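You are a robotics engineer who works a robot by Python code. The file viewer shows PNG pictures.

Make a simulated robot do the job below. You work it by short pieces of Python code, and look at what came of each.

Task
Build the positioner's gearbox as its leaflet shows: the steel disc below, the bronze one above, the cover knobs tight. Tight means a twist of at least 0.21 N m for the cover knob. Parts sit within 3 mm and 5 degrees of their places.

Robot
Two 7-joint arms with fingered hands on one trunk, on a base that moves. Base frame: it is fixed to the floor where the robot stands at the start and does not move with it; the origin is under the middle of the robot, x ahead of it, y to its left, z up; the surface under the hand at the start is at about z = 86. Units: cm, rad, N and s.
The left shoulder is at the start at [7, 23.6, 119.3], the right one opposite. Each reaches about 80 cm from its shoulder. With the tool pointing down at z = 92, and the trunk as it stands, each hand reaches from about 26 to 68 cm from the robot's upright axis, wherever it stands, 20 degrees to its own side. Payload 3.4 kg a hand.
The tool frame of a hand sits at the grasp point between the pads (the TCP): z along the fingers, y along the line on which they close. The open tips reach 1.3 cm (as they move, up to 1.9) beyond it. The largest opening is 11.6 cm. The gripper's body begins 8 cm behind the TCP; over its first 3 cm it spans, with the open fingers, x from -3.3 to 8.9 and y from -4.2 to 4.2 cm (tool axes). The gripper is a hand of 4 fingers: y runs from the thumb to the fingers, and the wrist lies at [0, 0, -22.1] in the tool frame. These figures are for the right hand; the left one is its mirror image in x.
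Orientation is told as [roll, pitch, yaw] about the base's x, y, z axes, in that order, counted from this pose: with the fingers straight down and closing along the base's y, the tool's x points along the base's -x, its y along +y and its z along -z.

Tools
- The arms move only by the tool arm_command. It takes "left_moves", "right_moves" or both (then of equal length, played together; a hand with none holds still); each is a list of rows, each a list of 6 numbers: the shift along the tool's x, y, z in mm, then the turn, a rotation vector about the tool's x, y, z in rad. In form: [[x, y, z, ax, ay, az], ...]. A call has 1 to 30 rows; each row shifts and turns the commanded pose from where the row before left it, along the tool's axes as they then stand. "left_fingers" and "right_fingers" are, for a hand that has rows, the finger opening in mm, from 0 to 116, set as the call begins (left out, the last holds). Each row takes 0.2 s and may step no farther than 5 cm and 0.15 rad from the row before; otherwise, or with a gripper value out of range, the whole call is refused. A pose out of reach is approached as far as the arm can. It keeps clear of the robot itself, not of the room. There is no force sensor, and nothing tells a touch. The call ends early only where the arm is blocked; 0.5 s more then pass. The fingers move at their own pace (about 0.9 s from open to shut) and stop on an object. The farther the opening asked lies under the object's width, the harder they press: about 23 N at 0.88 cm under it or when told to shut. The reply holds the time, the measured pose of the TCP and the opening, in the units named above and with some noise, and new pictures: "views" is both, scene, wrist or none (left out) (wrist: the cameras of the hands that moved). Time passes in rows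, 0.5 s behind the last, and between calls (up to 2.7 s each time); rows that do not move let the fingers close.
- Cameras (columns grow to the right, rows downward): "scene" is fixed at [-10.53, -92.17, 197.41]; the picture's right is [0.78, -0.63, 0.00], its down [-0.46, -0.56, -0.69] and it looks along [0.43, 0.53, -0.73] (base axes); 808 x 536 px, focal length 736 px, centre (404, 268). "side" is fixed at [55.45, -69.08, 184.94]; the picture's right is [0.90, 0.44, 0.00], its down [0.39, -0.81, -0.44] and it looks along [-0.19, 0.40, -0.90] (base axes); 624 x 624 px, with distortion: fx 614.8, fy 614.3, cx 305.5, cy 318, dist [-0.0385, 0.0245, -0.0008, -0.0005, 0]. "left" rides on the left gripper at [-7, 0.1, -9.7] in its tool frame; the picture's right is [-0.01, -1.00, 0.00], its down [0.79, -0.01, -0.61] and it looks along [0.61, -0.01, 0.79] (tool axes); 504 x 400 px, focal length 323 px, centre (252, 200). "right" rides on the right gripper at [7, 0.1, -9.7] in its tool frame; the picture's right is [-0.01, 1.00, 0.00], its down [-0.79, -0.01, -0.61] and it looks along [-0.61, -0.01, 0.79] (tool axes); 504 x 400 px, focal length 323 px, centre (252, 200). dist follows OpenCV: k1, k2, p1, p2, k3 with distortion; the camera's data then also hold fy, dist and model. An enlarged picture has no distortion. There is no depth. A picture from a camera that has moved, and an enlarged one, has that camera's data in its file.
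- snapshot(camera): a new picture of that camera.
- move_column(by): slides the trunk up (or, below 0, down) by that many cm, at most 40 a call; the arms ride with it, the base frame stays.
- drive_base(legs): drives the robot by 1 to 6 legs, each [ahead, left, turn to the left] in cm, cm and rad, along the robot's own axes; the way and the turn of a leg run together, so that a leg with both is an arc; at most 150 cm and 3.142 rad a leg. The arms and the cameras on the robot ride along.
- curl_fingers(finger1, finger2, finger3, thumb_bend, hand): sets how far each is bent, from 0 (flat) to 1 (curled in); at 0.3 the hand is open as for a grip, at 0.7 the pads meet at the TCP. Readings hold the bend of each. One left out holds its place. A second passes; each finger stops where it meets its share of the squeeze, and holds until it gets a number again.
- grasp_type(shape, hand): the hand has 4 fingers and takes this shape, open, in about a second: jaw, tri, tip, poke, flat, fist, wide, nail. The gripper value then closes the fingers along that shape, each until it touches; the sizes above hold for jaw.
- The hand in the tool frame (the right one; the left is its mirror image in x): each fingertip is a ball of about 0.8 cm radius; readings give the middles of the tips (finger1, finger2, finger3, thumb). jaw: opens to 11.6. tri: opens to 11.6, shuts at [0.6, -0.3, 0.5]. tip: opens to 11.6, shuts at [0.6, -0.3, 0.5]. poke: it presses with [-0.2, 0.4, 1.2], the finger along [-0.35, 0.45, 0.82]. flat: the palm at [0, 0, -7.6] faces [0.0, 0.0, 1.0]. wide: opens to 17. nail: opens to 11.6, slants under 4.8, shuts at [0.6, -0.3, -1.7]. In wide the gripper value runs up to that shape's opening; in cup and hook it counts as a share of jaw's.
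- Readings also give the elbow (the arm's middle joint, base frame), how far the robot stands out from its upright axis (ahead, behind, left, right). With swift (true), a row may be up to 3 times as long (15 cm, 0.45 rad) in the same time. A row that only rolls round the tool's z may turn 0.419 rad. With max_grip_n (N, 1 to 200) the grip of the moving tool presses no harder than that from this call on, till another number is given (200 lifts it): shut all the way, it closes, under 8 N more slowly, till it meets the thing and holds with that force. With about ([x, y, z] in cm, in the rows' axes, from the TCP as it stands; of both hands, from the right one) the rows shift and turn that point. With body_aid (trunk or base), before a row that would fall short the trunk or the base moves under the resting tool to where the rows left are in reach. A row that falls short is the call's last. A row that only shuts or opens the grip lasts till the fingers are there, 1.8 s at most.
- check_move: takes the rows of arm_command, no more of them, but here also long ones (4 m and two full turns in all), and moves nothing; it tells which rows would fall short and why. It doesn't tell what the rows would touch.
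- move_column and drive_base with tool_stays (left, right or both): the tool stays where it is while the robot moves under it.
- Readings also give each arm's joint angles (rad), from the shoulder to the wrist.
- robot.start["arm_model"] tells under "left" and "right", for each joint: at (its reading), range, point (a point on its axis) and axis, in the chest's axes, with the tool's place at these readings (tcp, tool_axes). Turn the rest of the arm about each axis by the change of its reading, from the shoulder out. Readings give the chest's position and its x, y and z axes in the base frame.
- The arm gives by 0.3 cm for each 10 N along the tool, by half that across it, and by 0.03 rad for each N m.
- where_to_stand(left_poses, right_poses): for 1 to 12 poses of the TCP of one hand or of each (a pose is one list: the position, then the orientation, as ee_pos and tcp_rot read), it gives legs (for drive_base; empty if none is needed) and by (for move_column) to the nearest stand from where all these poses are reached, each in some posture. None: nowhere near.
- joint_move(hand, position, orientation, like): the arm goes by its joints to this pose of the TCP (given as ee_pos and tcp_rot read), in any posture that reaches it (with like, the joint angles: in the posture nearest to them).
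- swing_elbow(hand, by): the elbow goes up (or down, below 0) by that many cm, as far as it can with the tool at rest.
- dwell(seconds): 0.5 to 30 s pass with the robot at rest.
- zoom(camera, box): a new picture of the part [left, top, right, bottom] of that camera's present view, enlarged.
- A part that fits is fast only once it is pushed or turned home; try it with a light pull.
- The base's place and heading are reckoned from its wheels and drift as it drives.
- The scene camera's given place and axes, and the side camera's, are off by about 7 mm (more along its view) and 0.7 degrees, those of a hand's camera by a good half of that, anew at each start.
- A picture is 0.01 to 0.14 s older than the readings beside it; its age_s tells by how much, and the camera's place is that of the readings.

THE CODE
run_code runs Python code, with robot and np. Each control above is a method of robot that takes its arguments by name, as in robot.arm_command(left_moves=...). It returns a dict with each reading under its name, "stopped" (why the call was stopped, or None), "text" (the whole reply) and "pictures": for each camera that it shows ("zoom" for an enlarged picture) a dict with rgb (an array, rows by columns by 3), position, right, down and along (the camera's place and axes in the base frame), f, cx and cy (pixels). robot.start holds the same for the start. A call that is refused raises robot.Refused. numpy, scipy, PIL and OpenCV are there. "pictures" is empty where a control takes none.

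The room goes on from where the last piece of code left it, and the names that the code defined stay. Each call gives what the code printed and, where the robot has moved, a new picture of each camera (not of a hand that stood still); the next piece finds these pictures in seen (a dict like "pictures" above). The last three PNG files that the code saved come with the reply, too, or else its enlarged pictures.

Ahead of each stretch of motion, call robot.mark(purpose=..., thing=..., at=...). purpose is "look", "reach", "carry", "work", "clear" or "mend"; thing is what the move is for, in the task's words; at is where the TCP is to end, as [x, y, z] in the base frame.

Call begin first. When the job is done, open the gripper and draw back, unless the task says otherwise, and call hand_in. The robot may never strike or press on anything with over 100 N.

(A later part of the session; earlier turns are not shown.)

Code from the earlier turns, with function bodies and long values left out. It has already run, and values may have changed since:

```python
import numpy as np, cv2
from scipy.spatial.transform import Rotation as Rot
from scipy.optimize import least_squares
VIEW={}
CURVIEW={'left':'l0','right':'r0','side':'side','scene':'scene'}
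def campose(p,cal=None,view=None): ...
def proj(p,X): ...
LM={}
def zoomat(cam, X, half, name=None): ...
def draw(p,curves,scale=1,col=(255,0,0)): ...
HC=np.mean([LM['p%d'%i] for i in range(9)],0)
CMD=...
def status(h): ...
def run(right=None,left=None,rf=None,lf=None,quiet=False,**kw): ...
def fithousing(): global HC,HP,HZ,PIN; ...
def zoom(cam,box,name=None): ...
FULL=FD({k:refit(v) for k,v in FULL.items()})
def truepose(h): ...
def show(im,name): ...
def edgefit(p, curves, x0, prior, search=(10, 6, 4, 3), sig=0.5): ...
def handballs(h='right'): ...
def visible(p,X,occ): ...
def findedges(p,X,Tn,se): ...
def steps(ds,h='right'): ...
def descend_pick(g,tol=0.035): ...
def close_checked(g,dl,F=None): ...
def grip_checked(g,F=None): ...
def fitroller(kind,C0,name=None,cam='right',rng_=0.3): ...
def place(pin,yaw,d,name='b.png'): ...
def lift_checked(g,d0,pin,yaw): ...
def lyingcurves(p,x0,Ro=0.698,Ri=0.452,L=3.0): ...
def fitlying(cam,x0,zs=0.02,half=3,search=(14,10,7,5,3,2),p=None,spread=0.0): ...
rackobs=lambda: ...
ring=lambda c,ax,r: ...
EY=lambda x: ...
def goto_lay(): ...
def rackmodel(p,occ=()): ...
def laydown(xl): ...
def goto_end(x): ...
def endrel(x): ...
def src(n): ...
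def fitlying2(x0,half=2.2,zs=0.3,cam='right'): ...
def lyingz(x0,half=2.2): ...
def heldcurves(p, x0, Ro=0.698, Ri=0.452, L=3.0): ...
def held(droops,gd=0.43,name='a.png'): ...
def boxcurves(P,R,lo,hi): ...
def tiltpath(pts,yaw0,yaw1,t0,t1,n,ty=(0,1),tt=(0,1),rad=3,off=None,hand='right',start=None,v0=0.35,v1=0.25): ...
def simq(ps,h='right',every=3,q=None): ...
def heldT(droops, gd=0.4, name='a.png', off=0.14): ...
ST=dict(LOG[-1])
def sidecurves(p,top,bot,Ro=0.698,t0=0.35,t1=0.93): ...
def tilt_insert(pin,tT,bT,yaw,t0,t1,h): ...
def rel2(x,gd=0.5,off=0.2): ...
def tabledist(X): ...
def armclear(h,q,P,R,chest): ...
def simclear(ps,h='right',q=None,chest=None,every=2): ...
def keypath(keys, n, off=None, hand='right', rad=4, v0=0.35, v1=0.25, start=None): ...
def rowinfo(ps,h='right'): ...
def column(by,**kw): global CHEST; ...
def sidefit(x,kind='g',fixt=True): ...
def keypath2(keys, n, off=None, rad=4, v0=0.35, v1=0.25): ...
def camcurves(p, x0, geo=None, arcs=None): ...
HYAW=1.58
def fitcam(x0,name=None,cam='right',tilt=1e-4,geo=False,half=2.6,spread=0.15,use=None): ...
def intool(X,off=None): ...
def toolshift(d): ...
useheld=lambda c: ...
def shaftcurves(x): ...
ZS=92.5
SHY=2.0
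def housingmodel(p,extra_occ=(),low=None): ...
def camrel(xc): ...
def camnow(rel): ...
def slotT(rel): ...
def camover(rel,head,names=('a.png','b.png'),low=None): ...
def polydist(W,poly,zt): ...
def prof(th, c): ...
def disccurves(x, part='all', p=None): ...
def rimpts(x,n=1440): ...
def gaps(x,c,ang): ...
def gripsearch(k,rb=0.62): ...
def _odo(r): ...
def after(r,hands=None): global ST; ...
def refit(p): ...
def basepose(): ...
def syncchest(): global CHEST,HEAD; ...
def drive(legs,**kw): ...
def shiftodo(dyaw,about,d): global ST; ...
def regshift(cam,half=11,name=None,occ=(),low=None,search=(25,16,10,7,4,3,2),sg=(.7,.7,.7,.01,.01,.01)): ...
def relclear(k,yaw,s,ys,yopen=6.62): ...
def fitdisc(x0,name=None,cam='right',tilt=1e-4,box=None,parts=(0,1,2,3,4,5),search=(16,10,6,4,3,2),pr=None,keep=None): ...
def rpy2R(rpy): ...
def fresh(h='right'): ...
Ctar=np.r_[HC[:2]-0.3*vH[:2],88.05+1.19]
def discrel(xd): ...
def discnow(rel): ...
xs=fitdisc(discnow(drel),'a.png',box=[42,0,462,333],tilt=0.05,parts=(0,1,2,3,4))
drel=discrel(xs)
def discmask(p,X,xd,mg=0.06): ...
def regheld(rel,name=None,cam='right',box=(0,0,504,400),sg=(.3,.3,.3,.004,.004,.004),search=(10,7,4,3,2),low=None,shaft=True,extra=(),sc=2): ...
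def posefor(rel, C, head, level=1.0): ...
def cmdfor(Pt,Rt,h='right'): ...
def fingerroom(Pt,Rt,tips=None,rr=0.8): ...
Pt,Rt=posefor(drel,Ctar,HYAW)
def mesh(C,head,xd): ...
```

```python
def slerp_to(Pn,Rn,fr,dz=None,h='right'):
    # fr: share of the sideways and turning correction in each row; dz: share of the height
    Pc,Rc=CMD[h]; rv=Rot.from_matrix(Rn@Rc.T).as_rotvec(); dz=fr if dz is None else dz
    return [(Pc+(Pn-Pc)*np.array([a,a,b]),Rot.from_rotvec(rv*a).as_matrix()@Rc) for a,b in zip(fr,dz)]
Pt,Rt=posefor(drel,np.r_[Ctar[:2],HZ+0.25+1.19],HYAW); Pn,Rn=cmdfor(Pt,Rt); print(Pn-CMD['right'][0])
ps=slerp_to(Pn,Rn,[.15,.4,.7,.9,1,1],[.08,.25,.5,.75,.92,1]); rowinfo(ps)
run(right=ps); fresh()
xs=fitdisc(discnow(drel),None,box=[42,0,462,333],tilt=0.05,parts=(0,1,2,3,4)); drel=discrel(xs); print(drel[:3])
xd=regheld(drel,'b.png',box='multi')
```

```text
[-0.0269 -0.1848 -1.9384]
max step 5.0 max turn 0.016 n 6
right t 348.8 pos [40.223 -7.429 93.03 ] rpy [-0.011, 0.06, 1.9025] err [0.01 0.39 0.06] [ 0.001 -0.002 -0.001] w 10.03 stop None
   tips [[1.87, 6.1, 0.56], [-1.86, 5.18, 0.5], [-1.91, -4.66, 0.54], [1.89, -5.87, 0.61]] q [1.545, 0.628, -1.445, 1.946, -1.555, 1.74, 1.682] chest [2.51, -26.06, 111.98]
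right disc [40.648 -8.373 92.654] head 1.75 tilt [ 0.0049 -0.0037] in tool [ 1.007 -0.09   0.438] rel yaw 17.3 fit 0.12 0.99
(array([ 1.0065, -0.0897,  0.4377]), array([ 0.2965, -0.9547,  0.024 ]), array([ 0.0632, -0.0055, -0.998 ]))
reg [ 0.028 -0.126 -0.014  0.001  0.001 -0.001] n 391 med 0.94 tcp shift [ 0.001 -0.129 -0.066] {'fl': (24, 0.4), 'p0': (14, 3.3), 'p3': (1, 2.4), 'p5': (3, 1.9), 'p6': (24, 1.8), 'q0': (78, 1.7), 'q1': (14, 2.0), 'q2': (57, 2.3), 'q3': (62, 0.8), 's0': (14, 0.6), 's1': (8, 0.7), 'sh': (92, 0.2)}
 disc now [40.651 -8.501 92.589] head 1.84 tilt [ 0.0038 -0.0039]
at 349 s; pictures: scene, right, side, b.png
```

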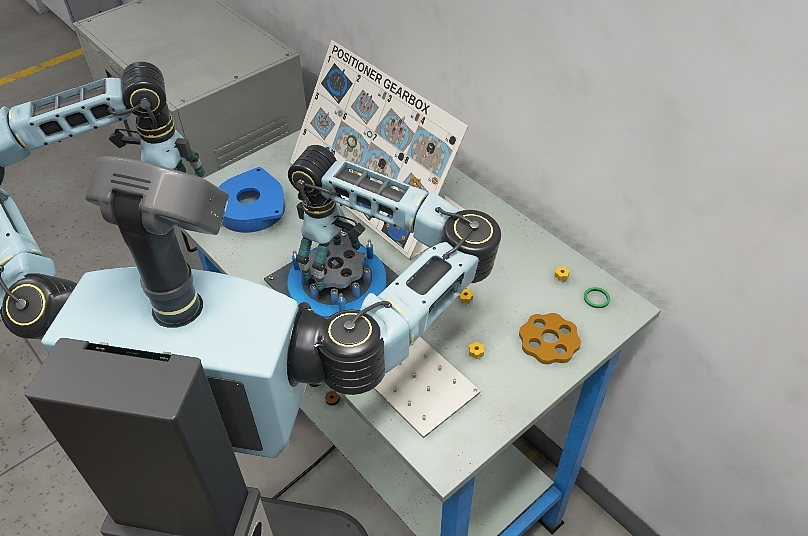

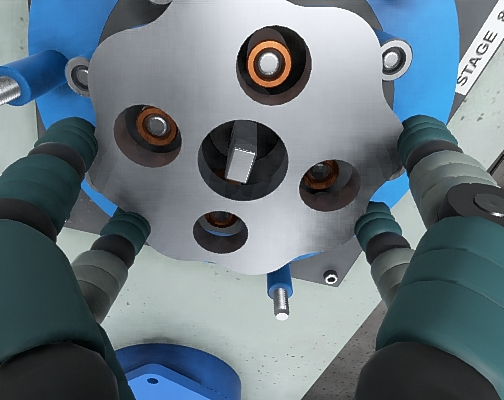

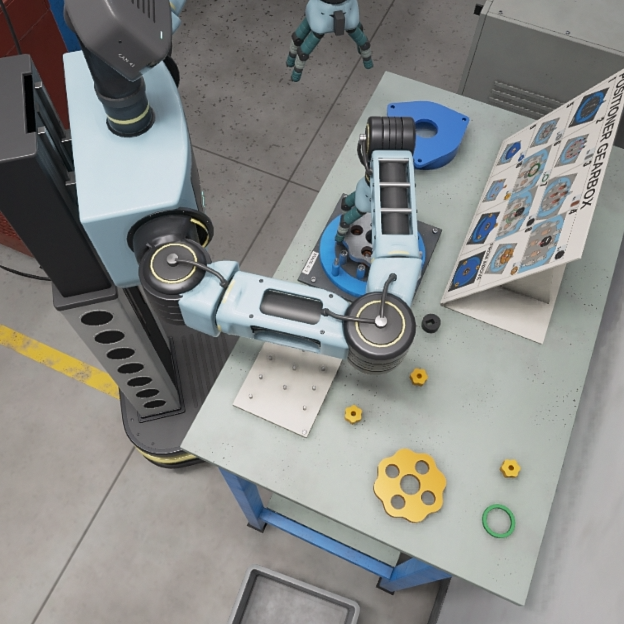

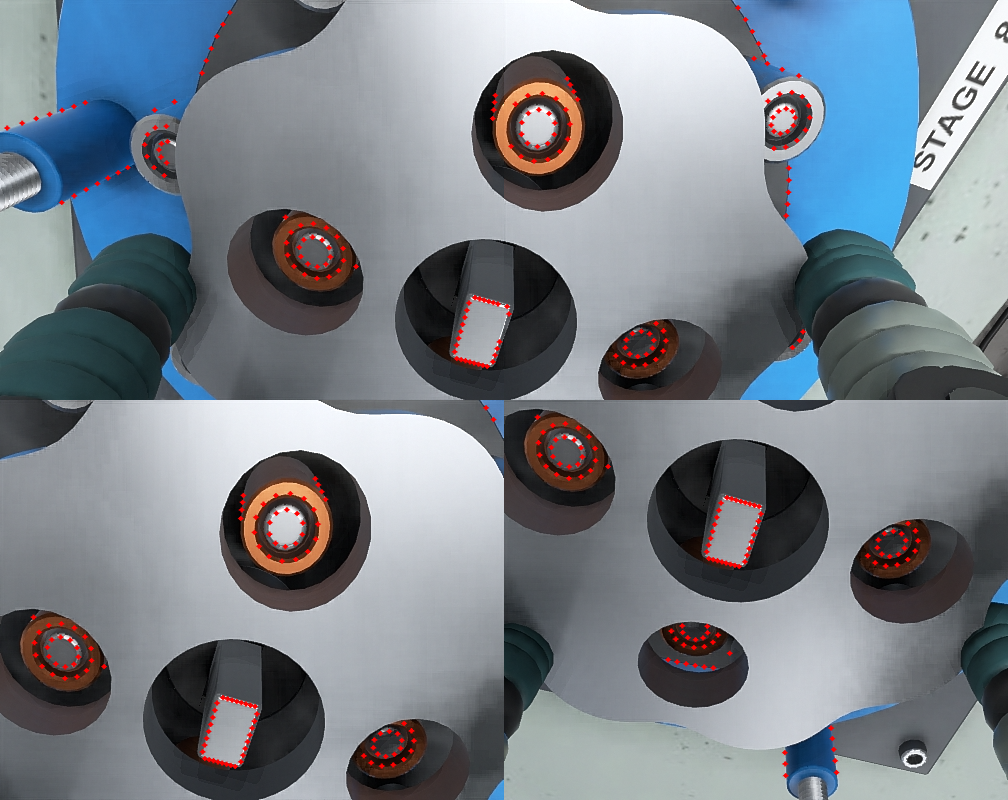

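```python
def discstep(z,fr,dz,C=None,head=None,extra=(),bias=(0,0),name='b.png'):
    global drel,xs
    C=Ctar if C is None else C
    Pt,Rt=posefor(drel,np.r_[C[:2]+np.array(bias),z],HYAW if head is None else head); Pn,Rn=cmdfor(Pt,Rt); print('move',(Pn-CMD['right'][0]).round(3))
    run(right=slerp_to(Pn,Rn,fr,dz)); return disclook(extra,name)
def disclook(extra=(),name='b.png',low=None):
    global drel,xs
    fresh(); xs=fitdisc(discnow(drel),None,box=[42,0,462,333],tilt=0.05,parts=(0,1,2,3,4)); drel=discrel(xs); print(drel[:3])
    xd=regheld(drel,name,box='multi',extra=extra,low=low); print(' off',(xd[:2]-Ctar[:2]).round(3),'bottom',round(xd[2]-xd[10],3)); return xd
xd=discstep(HZ+1.19+0.03,[.5,1,1],[.3,.7,1])
```

```text
move [ 0.048 -0.106 -0.286]
right t 350.0 pos [40.343 -7.569 92.71 ] rpy [-0.004, 0.066, 1.8955] err [0.08 0.36 0.03] [-0.003 -0.001 -0.004] w 10.03 stop None
   tips [[1.87, 6.1, 0.56], [-1.92, 5.11, 0.54], [-1.91, -4.66, 0.54], [1.89, -5.87, 0.61]] q [1.541, 0.628, -1.45, 1.941, -1.557, 1.74, 1.686] chest [2.52, -26.07, 111.98]
right disc [40.76  -8.518 92.338] head 1.31 tilt [-0.0029  0.0004] in tool [ 1.005 -0.091  0.439] rel yaw 17.3 fit 0.11 0.99
(array([ 1.0054, -0.0907,  0.4394]), array([ 0.2965, -0.9547,  0.0241]), array([ 0.063 , -0.0056, -0.998 ]))
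reg [ 0.07  -0.319 -0.162 -0.02   0.001  0.002] n 422 med 1.17 tcp shift [-0.03  -0.179  0.084] {'fl': (18, 0.5), 'p0': (17, 1.2), 'p1': (4, 2.3), 'p3': (1, 0.8), 'p5': (5, 3.2), 'p6': (23, 1.5), 'p8': (4, 0.4), 'q0': (81, 1.7), 'q1': (20, 1.5), 'q2': (72, 3.3), 'q3': (62, 1.3), 's0': (13, 0.7), 's1': (8, 0.5), 's2': (2, 2.1), 'sh': (92, 0.2)}
 disc now [40.725 -8.691 92.402] head 1.25 tilt [0.015  0.0085]
 off [ 0.032 -0.08 ] bottom 91.209
at 350 s; pictures: scene, right, side, b.png
```

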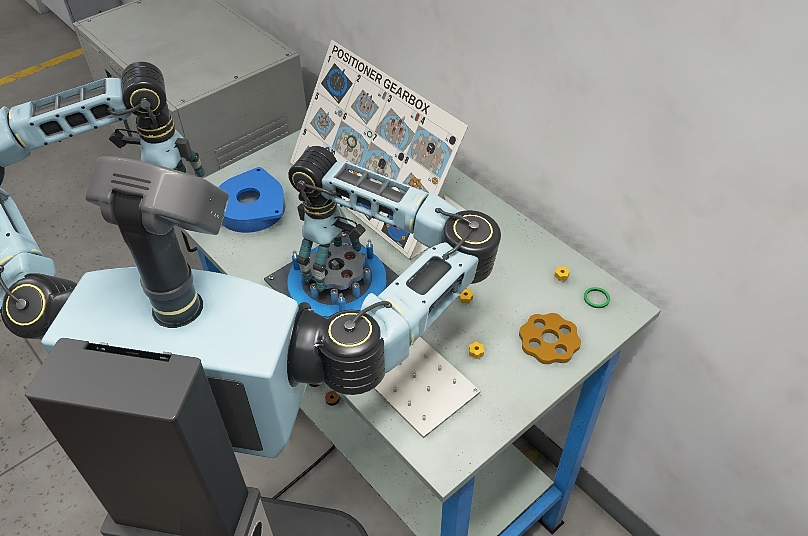

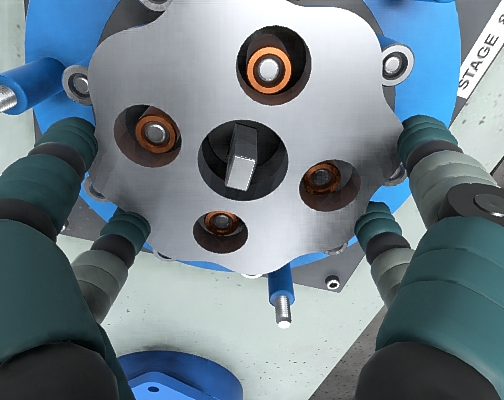

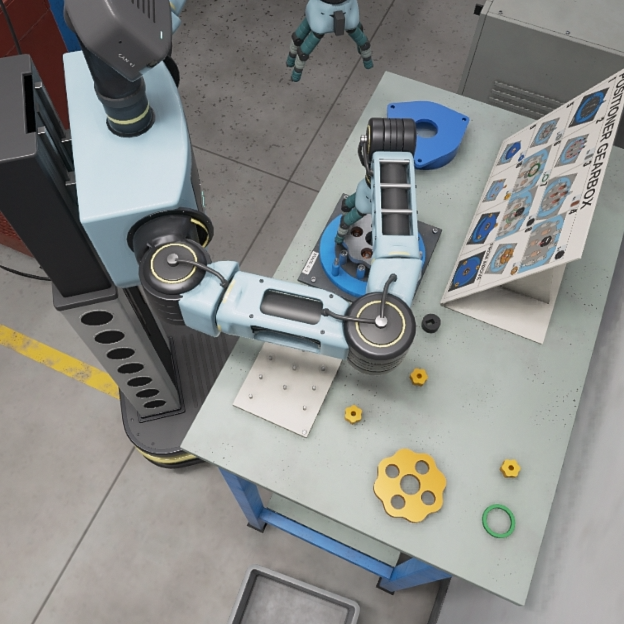

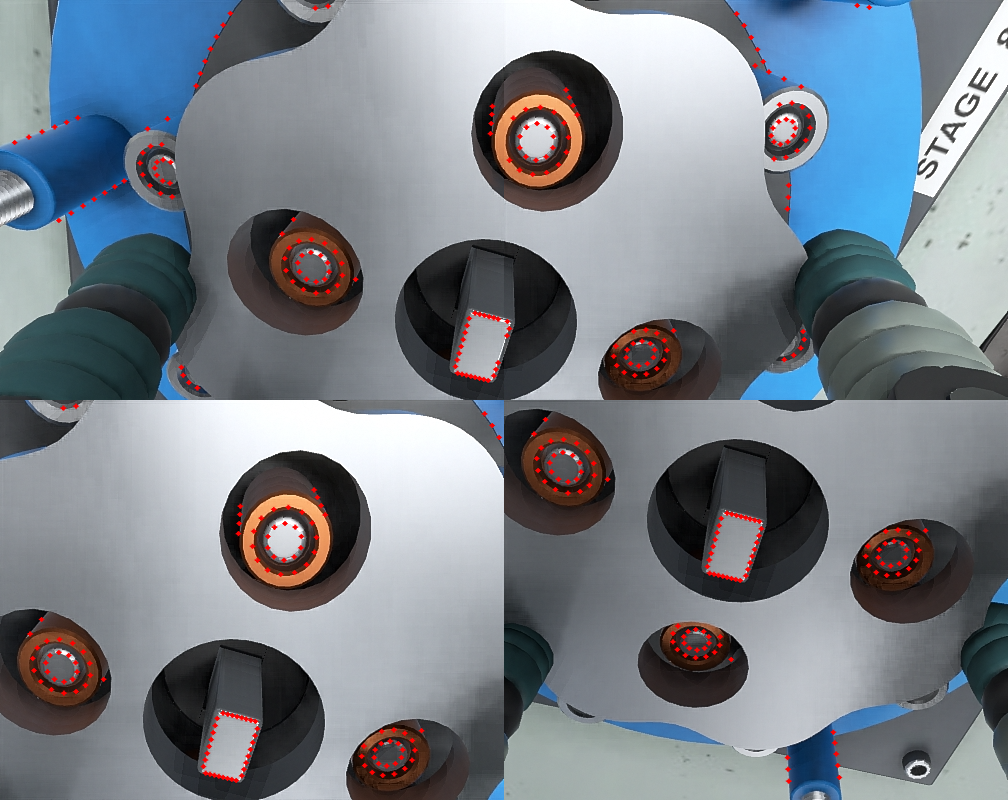

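```python
def rollerfit(rel,names,name=None,extra=()):
    VIEW.pop(CURVIEW['right'],None); out={}; ims=[]
    xd=discnow(rel)
    for n in names:
        c=PIN[n]; ro=0.698 if n[0]=='p' else 0.798; uv=proj(FULL['right'],c)
        if not(5<uv[0]<499 and 0<uv[1]<395): continue
        p=zoomat('right',np.r_[c[:2],HZ],1.3); th_=np.linspace(0,2*np.pi,60,endpoint=False); e=np.stack([np.cos(th_),np.sin(th_),0*th_],1)
        c0=np.r_[c[:2]+[0.0,0.12],HZ]; m=discmask(p,c0+ro*e,xd,0.1)&visible(p,c0+ro*e,handballs('right'))
        if m.sum()<14: continue
        idx=np.where(m)[0]; segs=np.split(idx,np.where(np.diff(idx)>1)[0]+1); segs=[s for s in segs if len(s)>2]
        cv=lambda x:[np.r_[x[:2],HZ]+x[2]*e[s] for s in segs]
        x,er,inl=edgefit(p,cv,[c0[0],c0[1],ro],np.array([.3,.3,.01 if m.sum()<45 else .1]),search=(14,9,6,4,3))
        out[n]=x; print(n,(x[:2]-c[:2]).round(3),round(x[2],3),int(m.sum()),round(er,2),round(inl,2)); ims.append(draw(p,cv(x)))
    if name:
        while len(ims)%3: ims.append(ims[0]*0)
        show(np.vstack([np.hstack(ims[i:i+3]) for i in range(0,len(ims),3)]),name)
    print('disc (kinematic)',(xd[:2]-Ctar[:2]).round(3),xd[2].round(3),np.degrees(xd[3]).round(2)); return out
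ro_=rollerfit(drel,[n for n in PIN if n[0]!='s'],'a.png')
```

```text
p0 [0.072 0.18 ] 0.702 32 0.23 0.97
p1 [0.082 0.06 ] 0.663 23 1.1 0.39
p2 [0.061 0.31 ] 0.463 14 0.08 1.0
p4 [-0.001  0.039] 0.7 18 1.06 0.39
p5 [0.024 0.114] 0.701 16 0.32 0.75
p6 [-0.02   0.129] 0.646 38 0.21 1.0
q0 [0.064 0.171] 0.802 31 0.3 0.84
q1 [0.056 0.177] 0.801 22 0.21 1.0
q2 [-0.053  0.191] 0.776 27 0.56 0.74
q3 [0.017 0.142] 0.746 44 0.19 1.0
disc (kinematic) [0.066 0.093] 92.338 1.31
at 350 s; pictures: a.png
```

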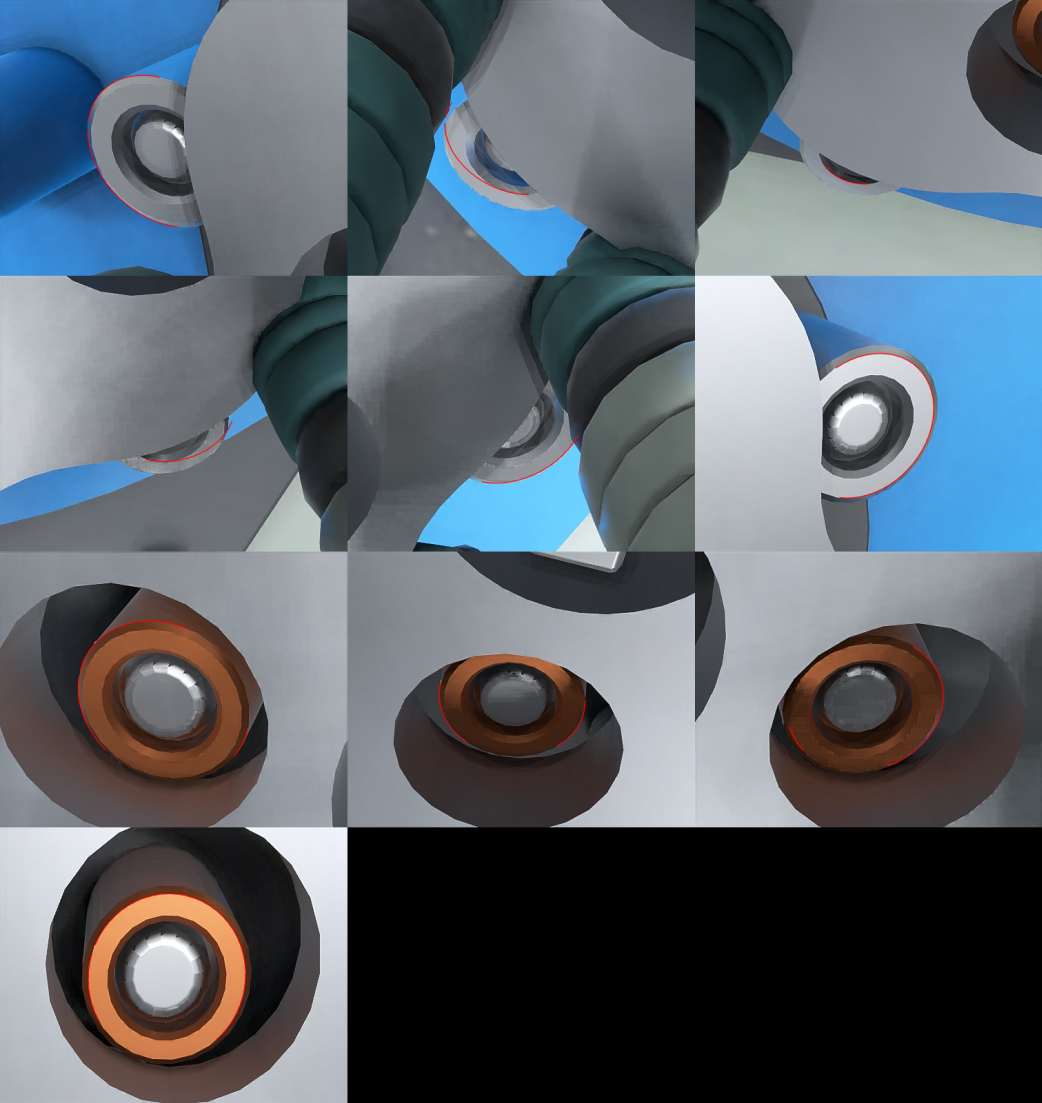

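```python
run(right=steps([[-0.03,0.04,-0.15],[-0.03,0.04,-0.35],[-0.03,0.04,-0.6],[-0.03,0.04,-0.85],[-0.03,0.04,-1.1],[-0.03,0.04,-1.3]]))
import functools
def disclook(extra=(),name='b.png',low=None):
    global drel,xs
    fresh(); xs=fitdisc(discnow(drel),None,box=[42,0,462,333],tilt=0.05,parts=(0,1,2,3,4)); drel=discrel(xs); print(drel[:3])
    xd=regheld(drel,name,box='multi',extra=extra,low=low,shaft=False,sg=(.3,.3,.3,.0015,.0015,.003)); print(' off',(xd[:2]-Ctar[:2]).round(3),'bottom',round(xd[2]-xd[10],3)); return xd
xd=disclook()
```

```text
right t 351.9 pos [40.343 -7.549 91.36 ] rpy [-0.004, 0.066, 1.8955] err [ 0.11  0.34 -0.02] [-0.003 -0.001 -0.004] w 10.03 stop None
   tips [[1.87, 6.1, 0.56], [-1.92, 5.11, 0.54], [-1.91, -4.66, 0.54], [1.89, -5.87, 0.61]] q [1.52, 0.628, -1.468, 1.943, -1.581, 1.721, 1.686] chest [2.52, -26.06, 111.98]
right disc [40.759 -8.496 90.985] head 1.32 tilt [-0.0002  0.0006] in tool [ 1.003 -0.091  0.443] rel yaw 17.3 fit 0.15 0.99
(array([ 1.0031, -0.0908,  0.443 ]), array([ 0.2964, -0.9547,  0.0245]), array([ 0.0661, -0.0051, -0.9978]))
reg [ 0.025 -0.059 -0.013  0.001  0.005  0.002] n 455 med 0.91 tcp shift [-0.058 -0.09  -0.03 ] {'fl': (18, 1.0), 'p0': (29, 1.5), 'p1': (4, 2.1), 'p2': (26, 0.9), 'p3': (26, 0.7), 'p4': (26, 1.7), 'p5': (22, 1.1), 'p6': (29, 0.5), 'p8': (4, 2.6), 'q0': (90, 0.8), 'q1': (28, 0.9), 'q2': (71, 1.8), 'q3': (62, 0.3), 's0': (9, 0.9), 's1': (8, 0.5), 's2': (3, 1.9)}
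 disc now [40.701 -8.587 90.955] head 1.36 tilt [-0.0029  0.0053]
 off [0.007 0.024] bottom 89.763
at 352 s; pictures: scene, right, side, b.png
```

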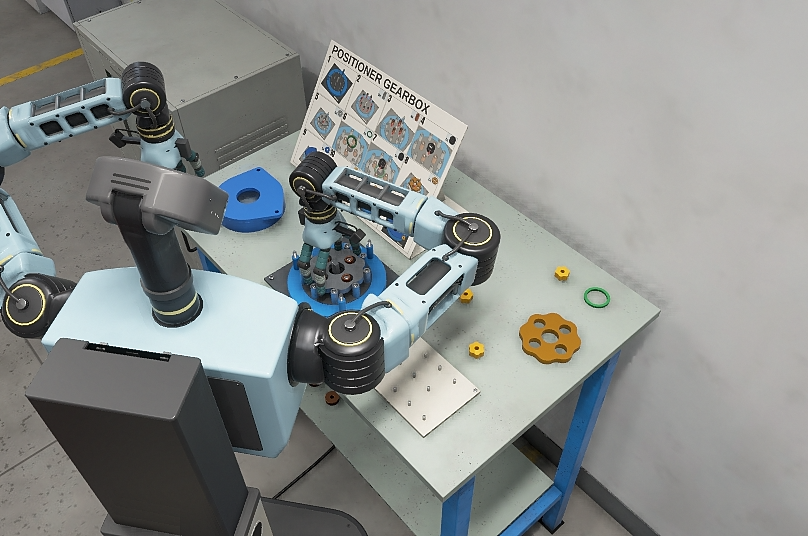

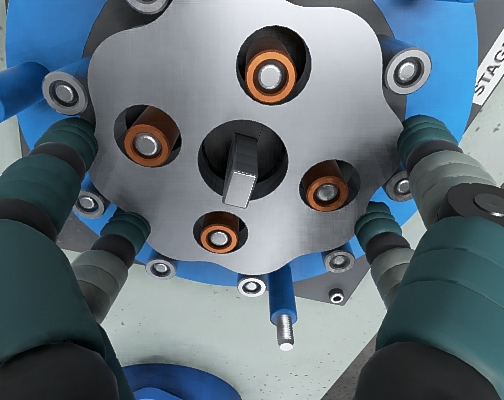

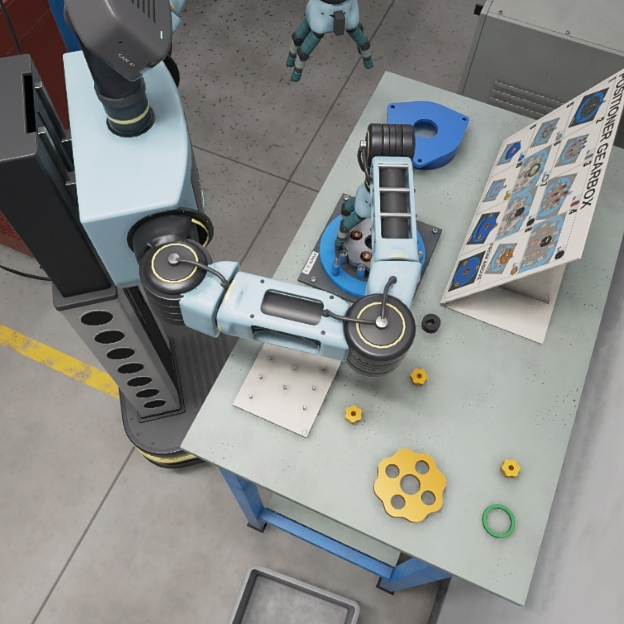

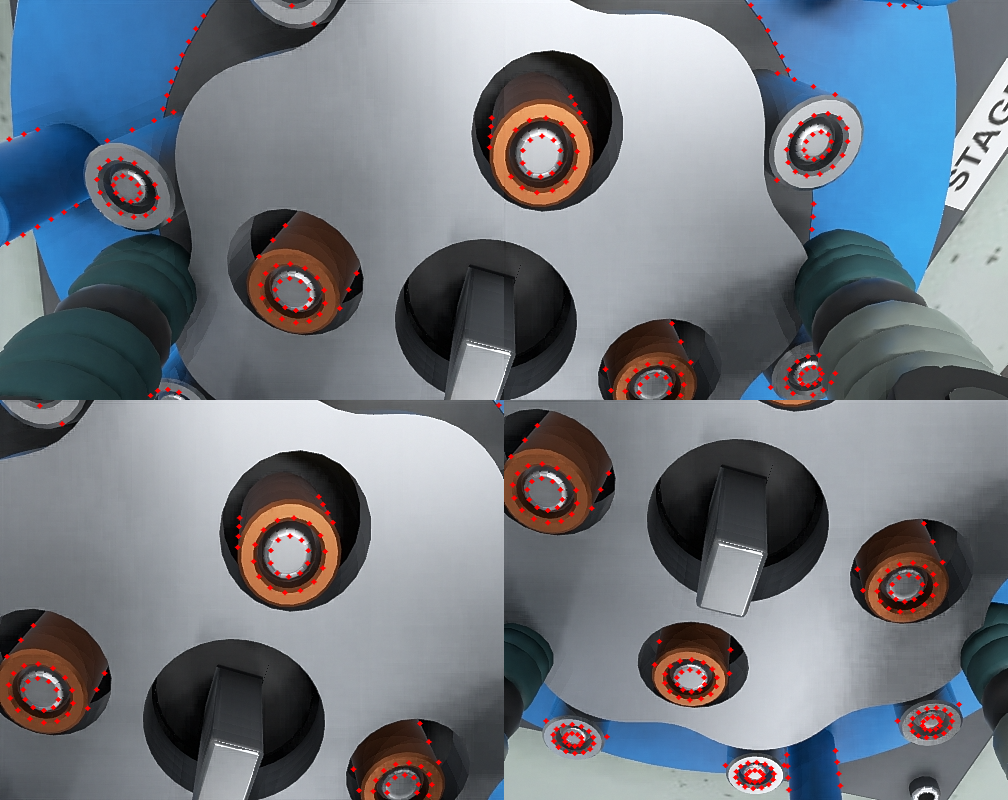

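```python
run(right=steps([[0,0,-0.15],[0,0,-0.32],[0,0,-0.5],[0,0,-0.68]]))
xd=disclook()
```

```text
right t 353.3 pos [40.233 -7.589 90.86 ] rpy [-0.004, 0.066, 1.8955] err [-0.    0.3   0.16] [-0.003 -0.001 -0.004] w 10.04 stop None
   tips [[1.87, 6.1, 0.56], [-1.92, 5.11, 0.54], [-1.91, -4.66, 0.54], [1.89, -5.87, 0.61]] q [1.508, 0.628, -1.477, 1.943, -1.597, 1.709, 1.686] chest [2.52, -26.06, 111.98]
right disc [40.648 -8.532 90.48 ] head 1.29 tilt [0.0029 0.0016] in tool [ 0.999 -0.091  0.447] rel yaw 17.31 fit 0.19 0.8
(array([ 0.9988, -0.0911,  0.4474]), array([ 0.2965, -0.9547,  0.0249]), array([ 0.0694, -0.0045, -0.9976]))
reg [-0.028 -0.13   0.193  0.003  0.002 -0.001] n 405 med 0.94 tcp shift [ 0.02  -0.03  -0.254] {'fl': (15, 0.9), 'p0': (30, 1.8), 'p2': (28, 0.7), 'p3': (13, 1.0), 'p4': (28, 1.0), 'p5': (6, 3.1), 'p6': (30, 0.5), 'p8': (8, 2.1), 'q0': (86, 0.9), 'q1': (29, 1.2), 'q2': (52, 1.7), 'q3': (63, 0.5), 's0': (5, 1.2), 's1': (5, 0.4), 's2': (3, 2.4)}
 disc now [40.669 -8.562 90.229] head 1.37 tilt [-0.0005  0.0014]
 off [-0.024  0.048] bottom 89.037
at 353 s; pictures: scene, right, side, b.png
```

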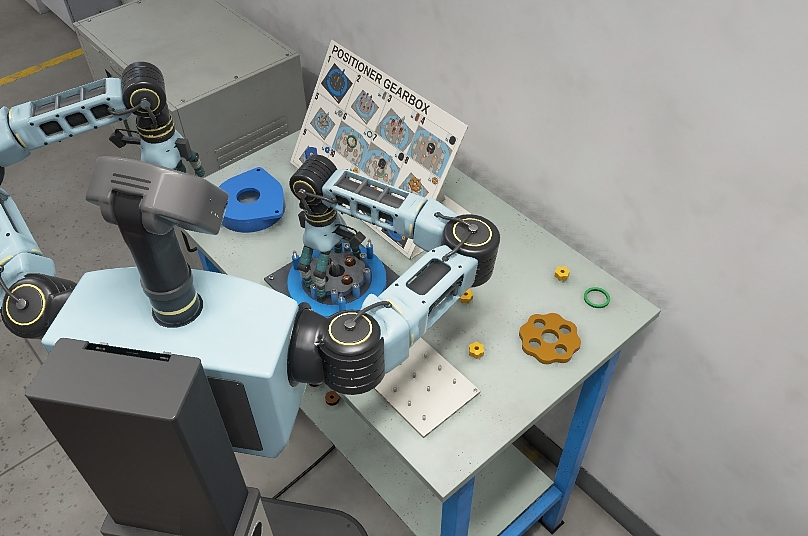

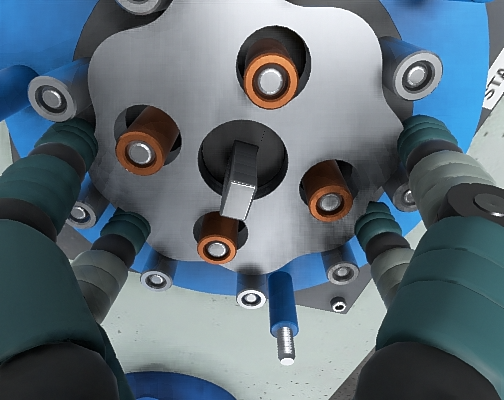

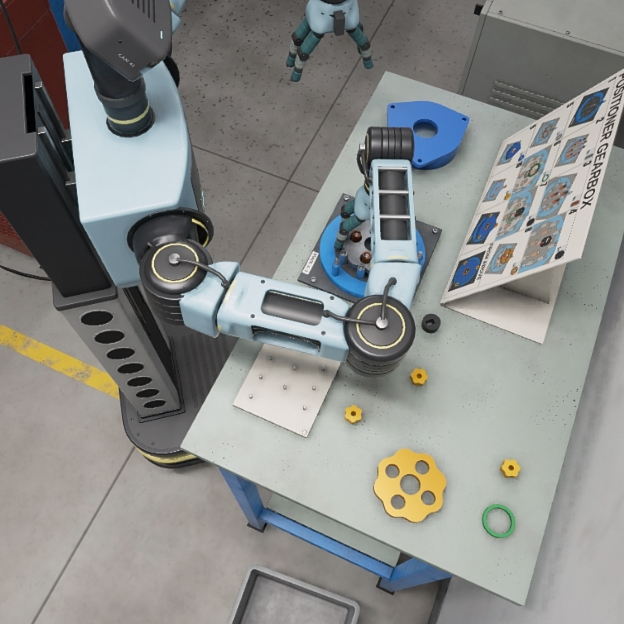

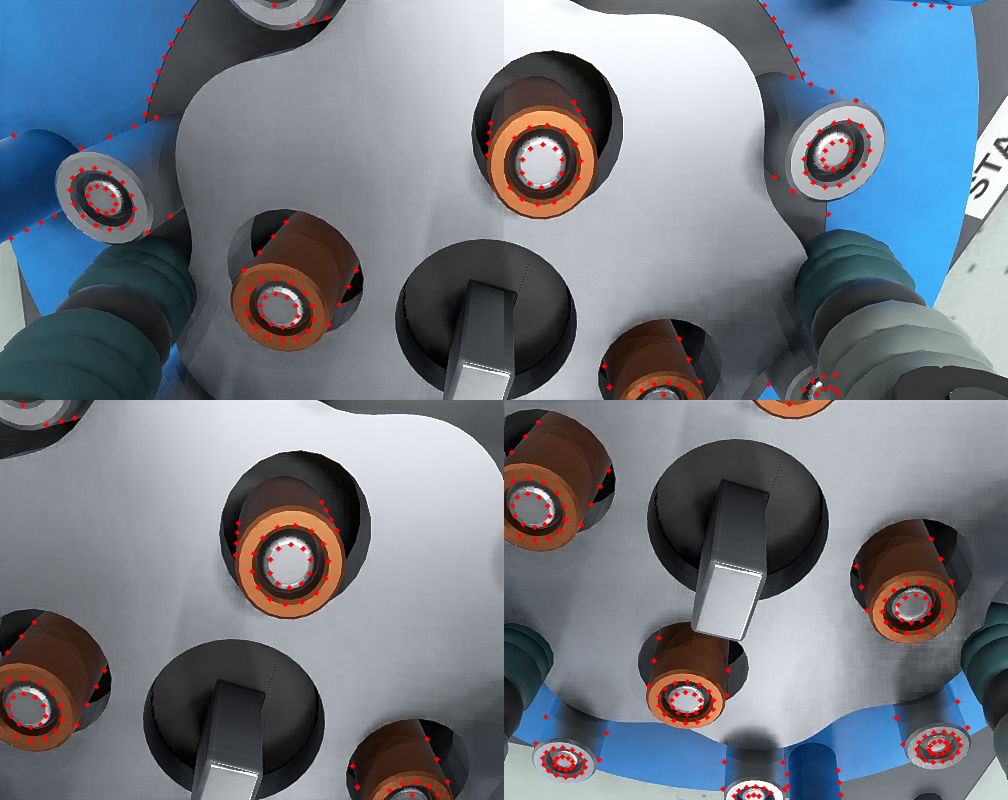

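```python
run(right=steps([[0,0,-0.25],[0,0,-0.55],[0,0,-0.8],[0,0,-0.97],[0,0,-1.07]]))
xd=disclook()
```

```text
right t 355.0 pos [40.213 -7.519 89.78 ] rpy [-0.004, 0.066, 1.8955] err [-0.02  0.37  0.15] [-0.003 -0.001 -0.004] w 10.04 stop None
   tips [[1.87, 6.1, 0.56], [-1.9, 5.16, 0.52], [-1.91, -4.66, 0.54], [1.81, -5.88, 0.63]] q [1.492, 0.63, -1.491, 1.944, -1.618, 1.691, 1.684] chest [2.52, -26.06, 111.98]
right disc [40.625 -8.458 89.407] head 1.37 tilt [0.0098 0.0025] in tool [ 0.995 -0.09   0.441] rel yaw 17.25 fit 0.21 0.81
(array([ 0.9947, -0.0895,  0.4405]), array([ 0.2954, -0.955 ,  0.0259]), array([ 0.0763, -0.0035, -0.9971]))
reg [-0.032 -0.234  0.02  -0.004  0.002  0.001] n 378 med 1.05 tcp shift [ 0.045 -0.133 -0.12 ] {'fl': (30, 0.4), 'p0': (31, 1.7), 'p2': (15, 1.8), 'p3': (4, 1.0), 'p4': (28, 1.8), 'p5': (1, 0.7), 'p6': (31, 0.7), 'p7': (4, 3.4), 'p8': (12, 1.6), 'q0': (72, 2.0), 'q1': (30, 1.4), 'q2': (42, 0.6), 'q3': (70, 0.6), 's0': (1, 2.6), 's2': (7, 2.7)}
 disc now [40.67  -8.589 89.283] head 1.38 tilt [0.013  0.0065]
 off [-0.024  0.021] bottom 88.09
at 355 s; pictures: scene, right, side, b.png
```

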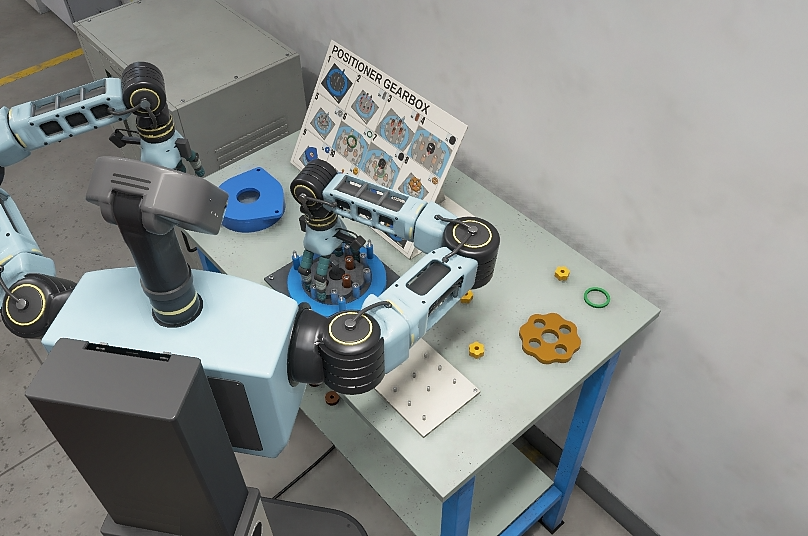

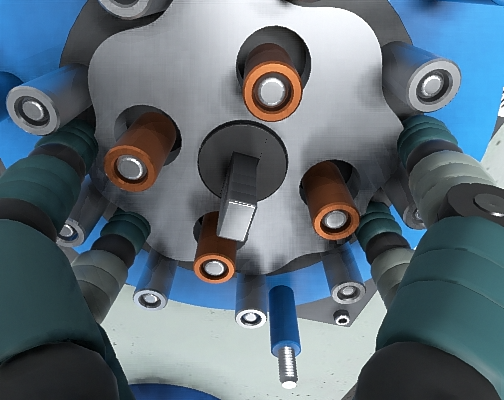

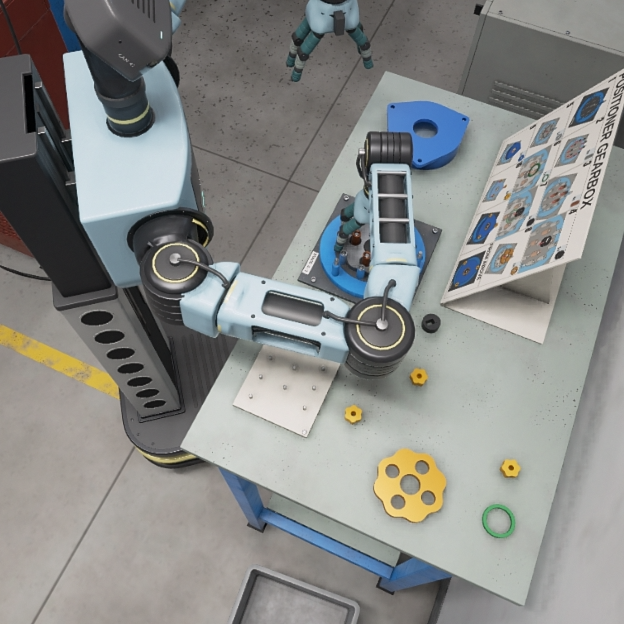

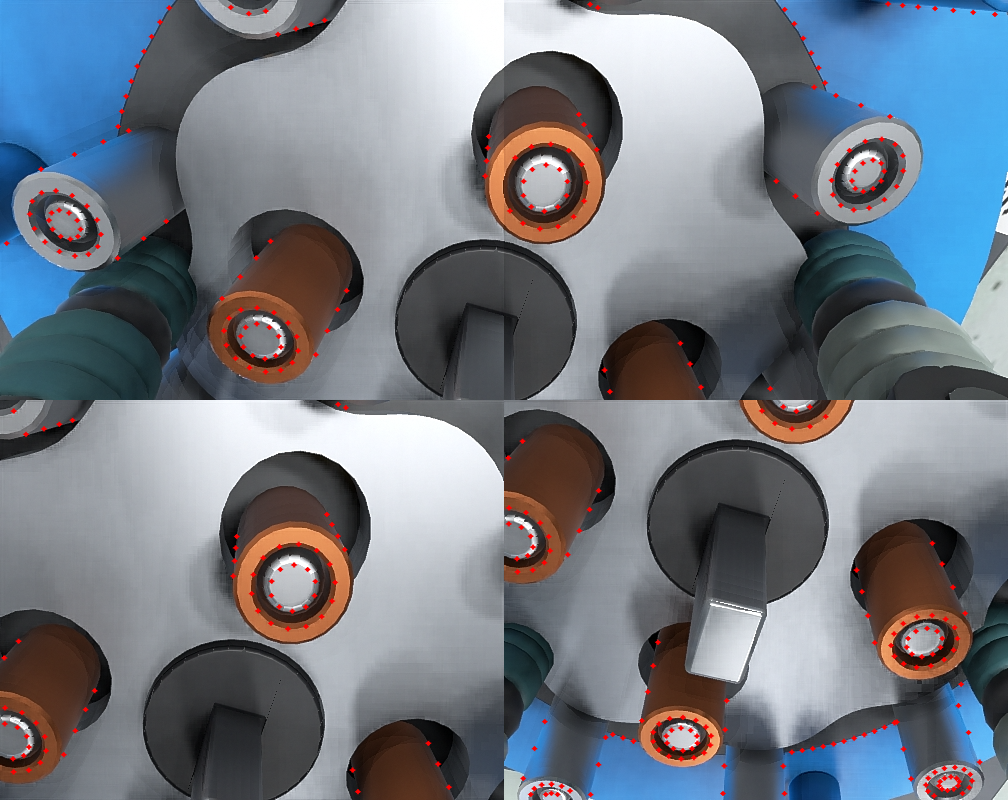

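```python
Pq,Rq=truepose('right'); xd=discnow(drel); rim=disccurves(xd)[-1]
print(ST['right_bend'],ST['right_fingertips'])
for i,(x_,sg) in enumerate([(1.9,1),(-1.9,1),(-1.9,-1),(1.9,-1)]):
    row=[]
    for w in np.arange(4.8,7.1,0.2):
        c=np.array([x_,sg*w,0.5]); W=Pq+Rq@c; dd=np.linalg.norm(rim[:,:2]-W[:2],axis=1).min()-0.8
        if np.linalg.norm(W[:2]-xd[:2])<5.8 or dd<-0.1: continue
        row.append((round(float(w),1),round(float(dd),2),fingerroom(Pq,Rq,[c])[0][0]))
    print(i,row)
```

```text
[0.33, 0.4, 0.43, 0.33] [[1.87, 6.1, 0.56], [-1.9, 5.16, 0.52], [-1.91, -4.66, 0.54], [1.81, -5.88, 0.63]]
0 [(6.4, 0.04, (0.41, 'p5')), (6.6, 0.24, (0.47, 'p5')), (6.8, 0.44, (0.53, 'p5')), (7.0, 0.63, (0.6, 'p5'))]
1 [(5.6, 0.1, (0.4, 'p5')), (5.8, 0.3, (0.37, 'p5')), (6.0, 0.5, (0.37, 'p5')), (6.2, 0.69, (0.39, 'p5')), (6.4, 0.89, (0.42, 'p5')), (6.6, 1.09, (0.48, 'p5')), (6.8, 1.29, (0.56, 'p5')), (7.0, 1.48, (0.65, 'p5'))]
2 [(5.2, -0.08, (-0.02, 'p1')), (5.4, 0.11, (-0.07, 'p1')), (5.6, 0.29, (-0.12, 'p1')), (5.8, 0.45, (-0.19, 'p1')), (6.0, 0.59, (-0.24, 'p1')), (6.2, 0.73, (-0.26, 'p1')), (6.4, 0.87, (-0.25, 'p1')), (6.6, 1.02, (-0.2, 'p1')), (6.8, 1.17, (-0.13, 'p1')), (7.0, 1.32, (-0.03, 'p1'))]
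3 [(6.2, -0.06, (0.22, 'p0')), (6.4, 0.12, (0.29, 'p0')), (6.6, 0.29, (0.38, 'p0')), (6.8, 0.47, (0.48, 'p0')), (7.0, 0.66, (0.44, 's0'))]
at 355 s; pictures: none, as the robot has not moved
```

```python
robot.mark(purpose='clear',thing='steel disc',at=[float(v) for v in CMD['right'][0]+[0,0.3,6]])
r=robot.curl_fingers(finger1=0.29,finger2=0.35,finger3=0.392,thumb_bend=0.30,hand='right'); after(r); status('right')
xd=disclook(low=89.3); print(fingerroom(*truepose('right')))
```

```text
right t 356.4 pos [40.173 -7.469 89.69 ] rpy [-0.006, 0.066, 1.8935] err [-0.06  0.42  0.06] [-0.002 -0.003 -0.006] w 11.74 stop None
   tips [[1.98, 6.79, 0.43], [-1.88, 5.81, 0.45], [-1.91, -5.29, 0.35], [1.73, -6.46, 0.69]] q [1.492, 0.628, -1.491, 1.943, -1.618, 1.693, 1.686] chest [2.47, -25.98, 111.99]
right disc [40.667 -8.417 89.297] head 1.25 tilt [0.027  0.0003] in tool [ 1.027 -0.164  0.464] rel yaw 17.31 fit 0.26 0.74
(array([ 1.0271, -0.1643,  0.4638]), array([ 0.2965, -0.9547,  0.0248]), array([ 0.0923,  0.0028, -0.9957]))
reg [ 0.006 -0.196 -0.07  -0.002  0.005  0.001] n 377 med 1.1 tcp shift [-0.003 -0.19  -0.037] {'fl': (36, 0.3), 'p0': (32, 1.3), 'p2': (17, 1.5), 'p3': (4, 1.1), 'p4': (30, 1.2), 'p5': (2, 1.5), 'p6': (32, 1.2), 'p7': (2, 3.3), 'p8': (12, 0.8), 'q0': (64, 1.7), 'q1': (31, 1.4), 'q2': (36, 1.1), 'q3': (71, 0.7), 's2': (5, 3.3)}
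 disc now [40.663 -8.606 89.256] head 1.33 tilt [0.0277 0.0054]
 off [-0.03   0.005] bottom 88.064
[[(0.62, 'p5'), (1.35, 'p6')], [(0.37, 'p5'), (1.17, 'p4')], [(0.03, 'p1'), (1.11, 'p2')], [(0.44, 'p0'), (0.76, 'p1')]]
at 356 s; pictures: scene, right, side, b.png
```

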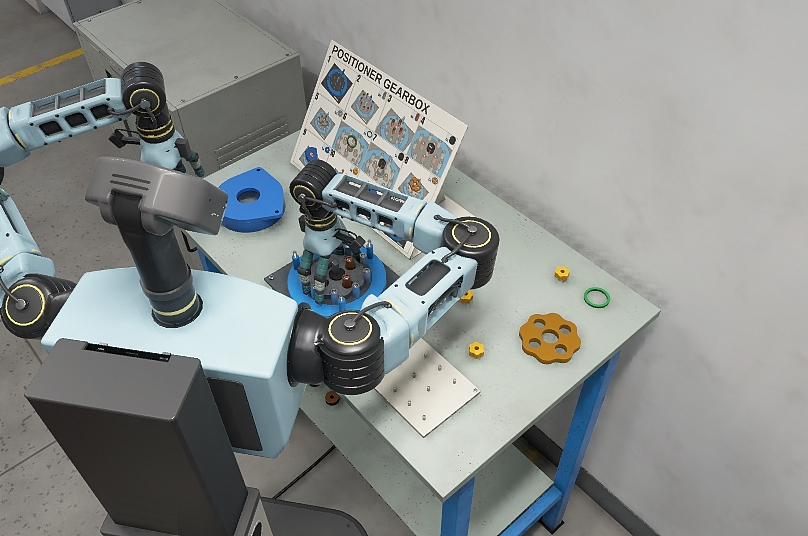

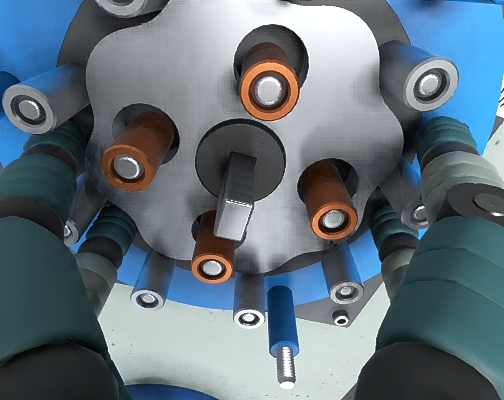

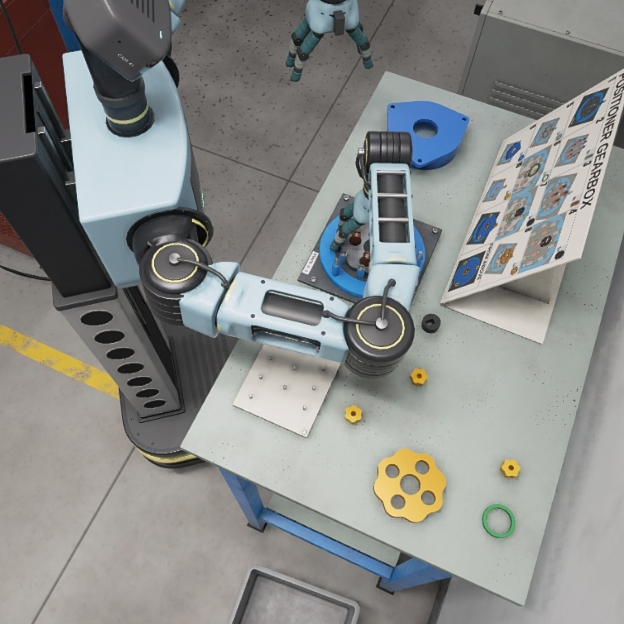

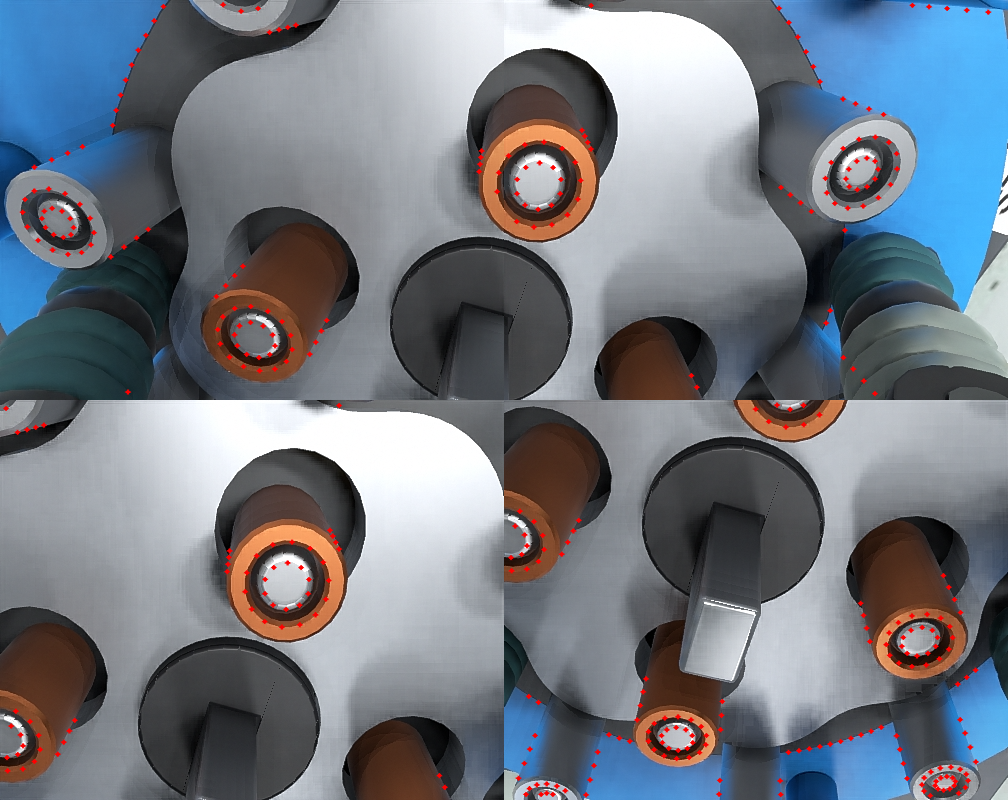

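```python
print(LM['ring'])
Cr=np.array([77.43,-43.93,86.3])
pa=zoomat('side',Cr,3.5); pb=zoomat('scene',Cr,3.5)
show(np.hstack([cv2.resize(pa['rgb'],(600,600)),cv2.resize(pb['rgb'],(904,600))]),'a.png')
p=zoom('scene',[320,112,410,172],'b.png')
p=zoom('side',[490,120,590,220],'c.png')
```

```text
[ 77.4299 -43.9335  86.3533]
at 356 s; pictures: a.png, b.png, c.png
```

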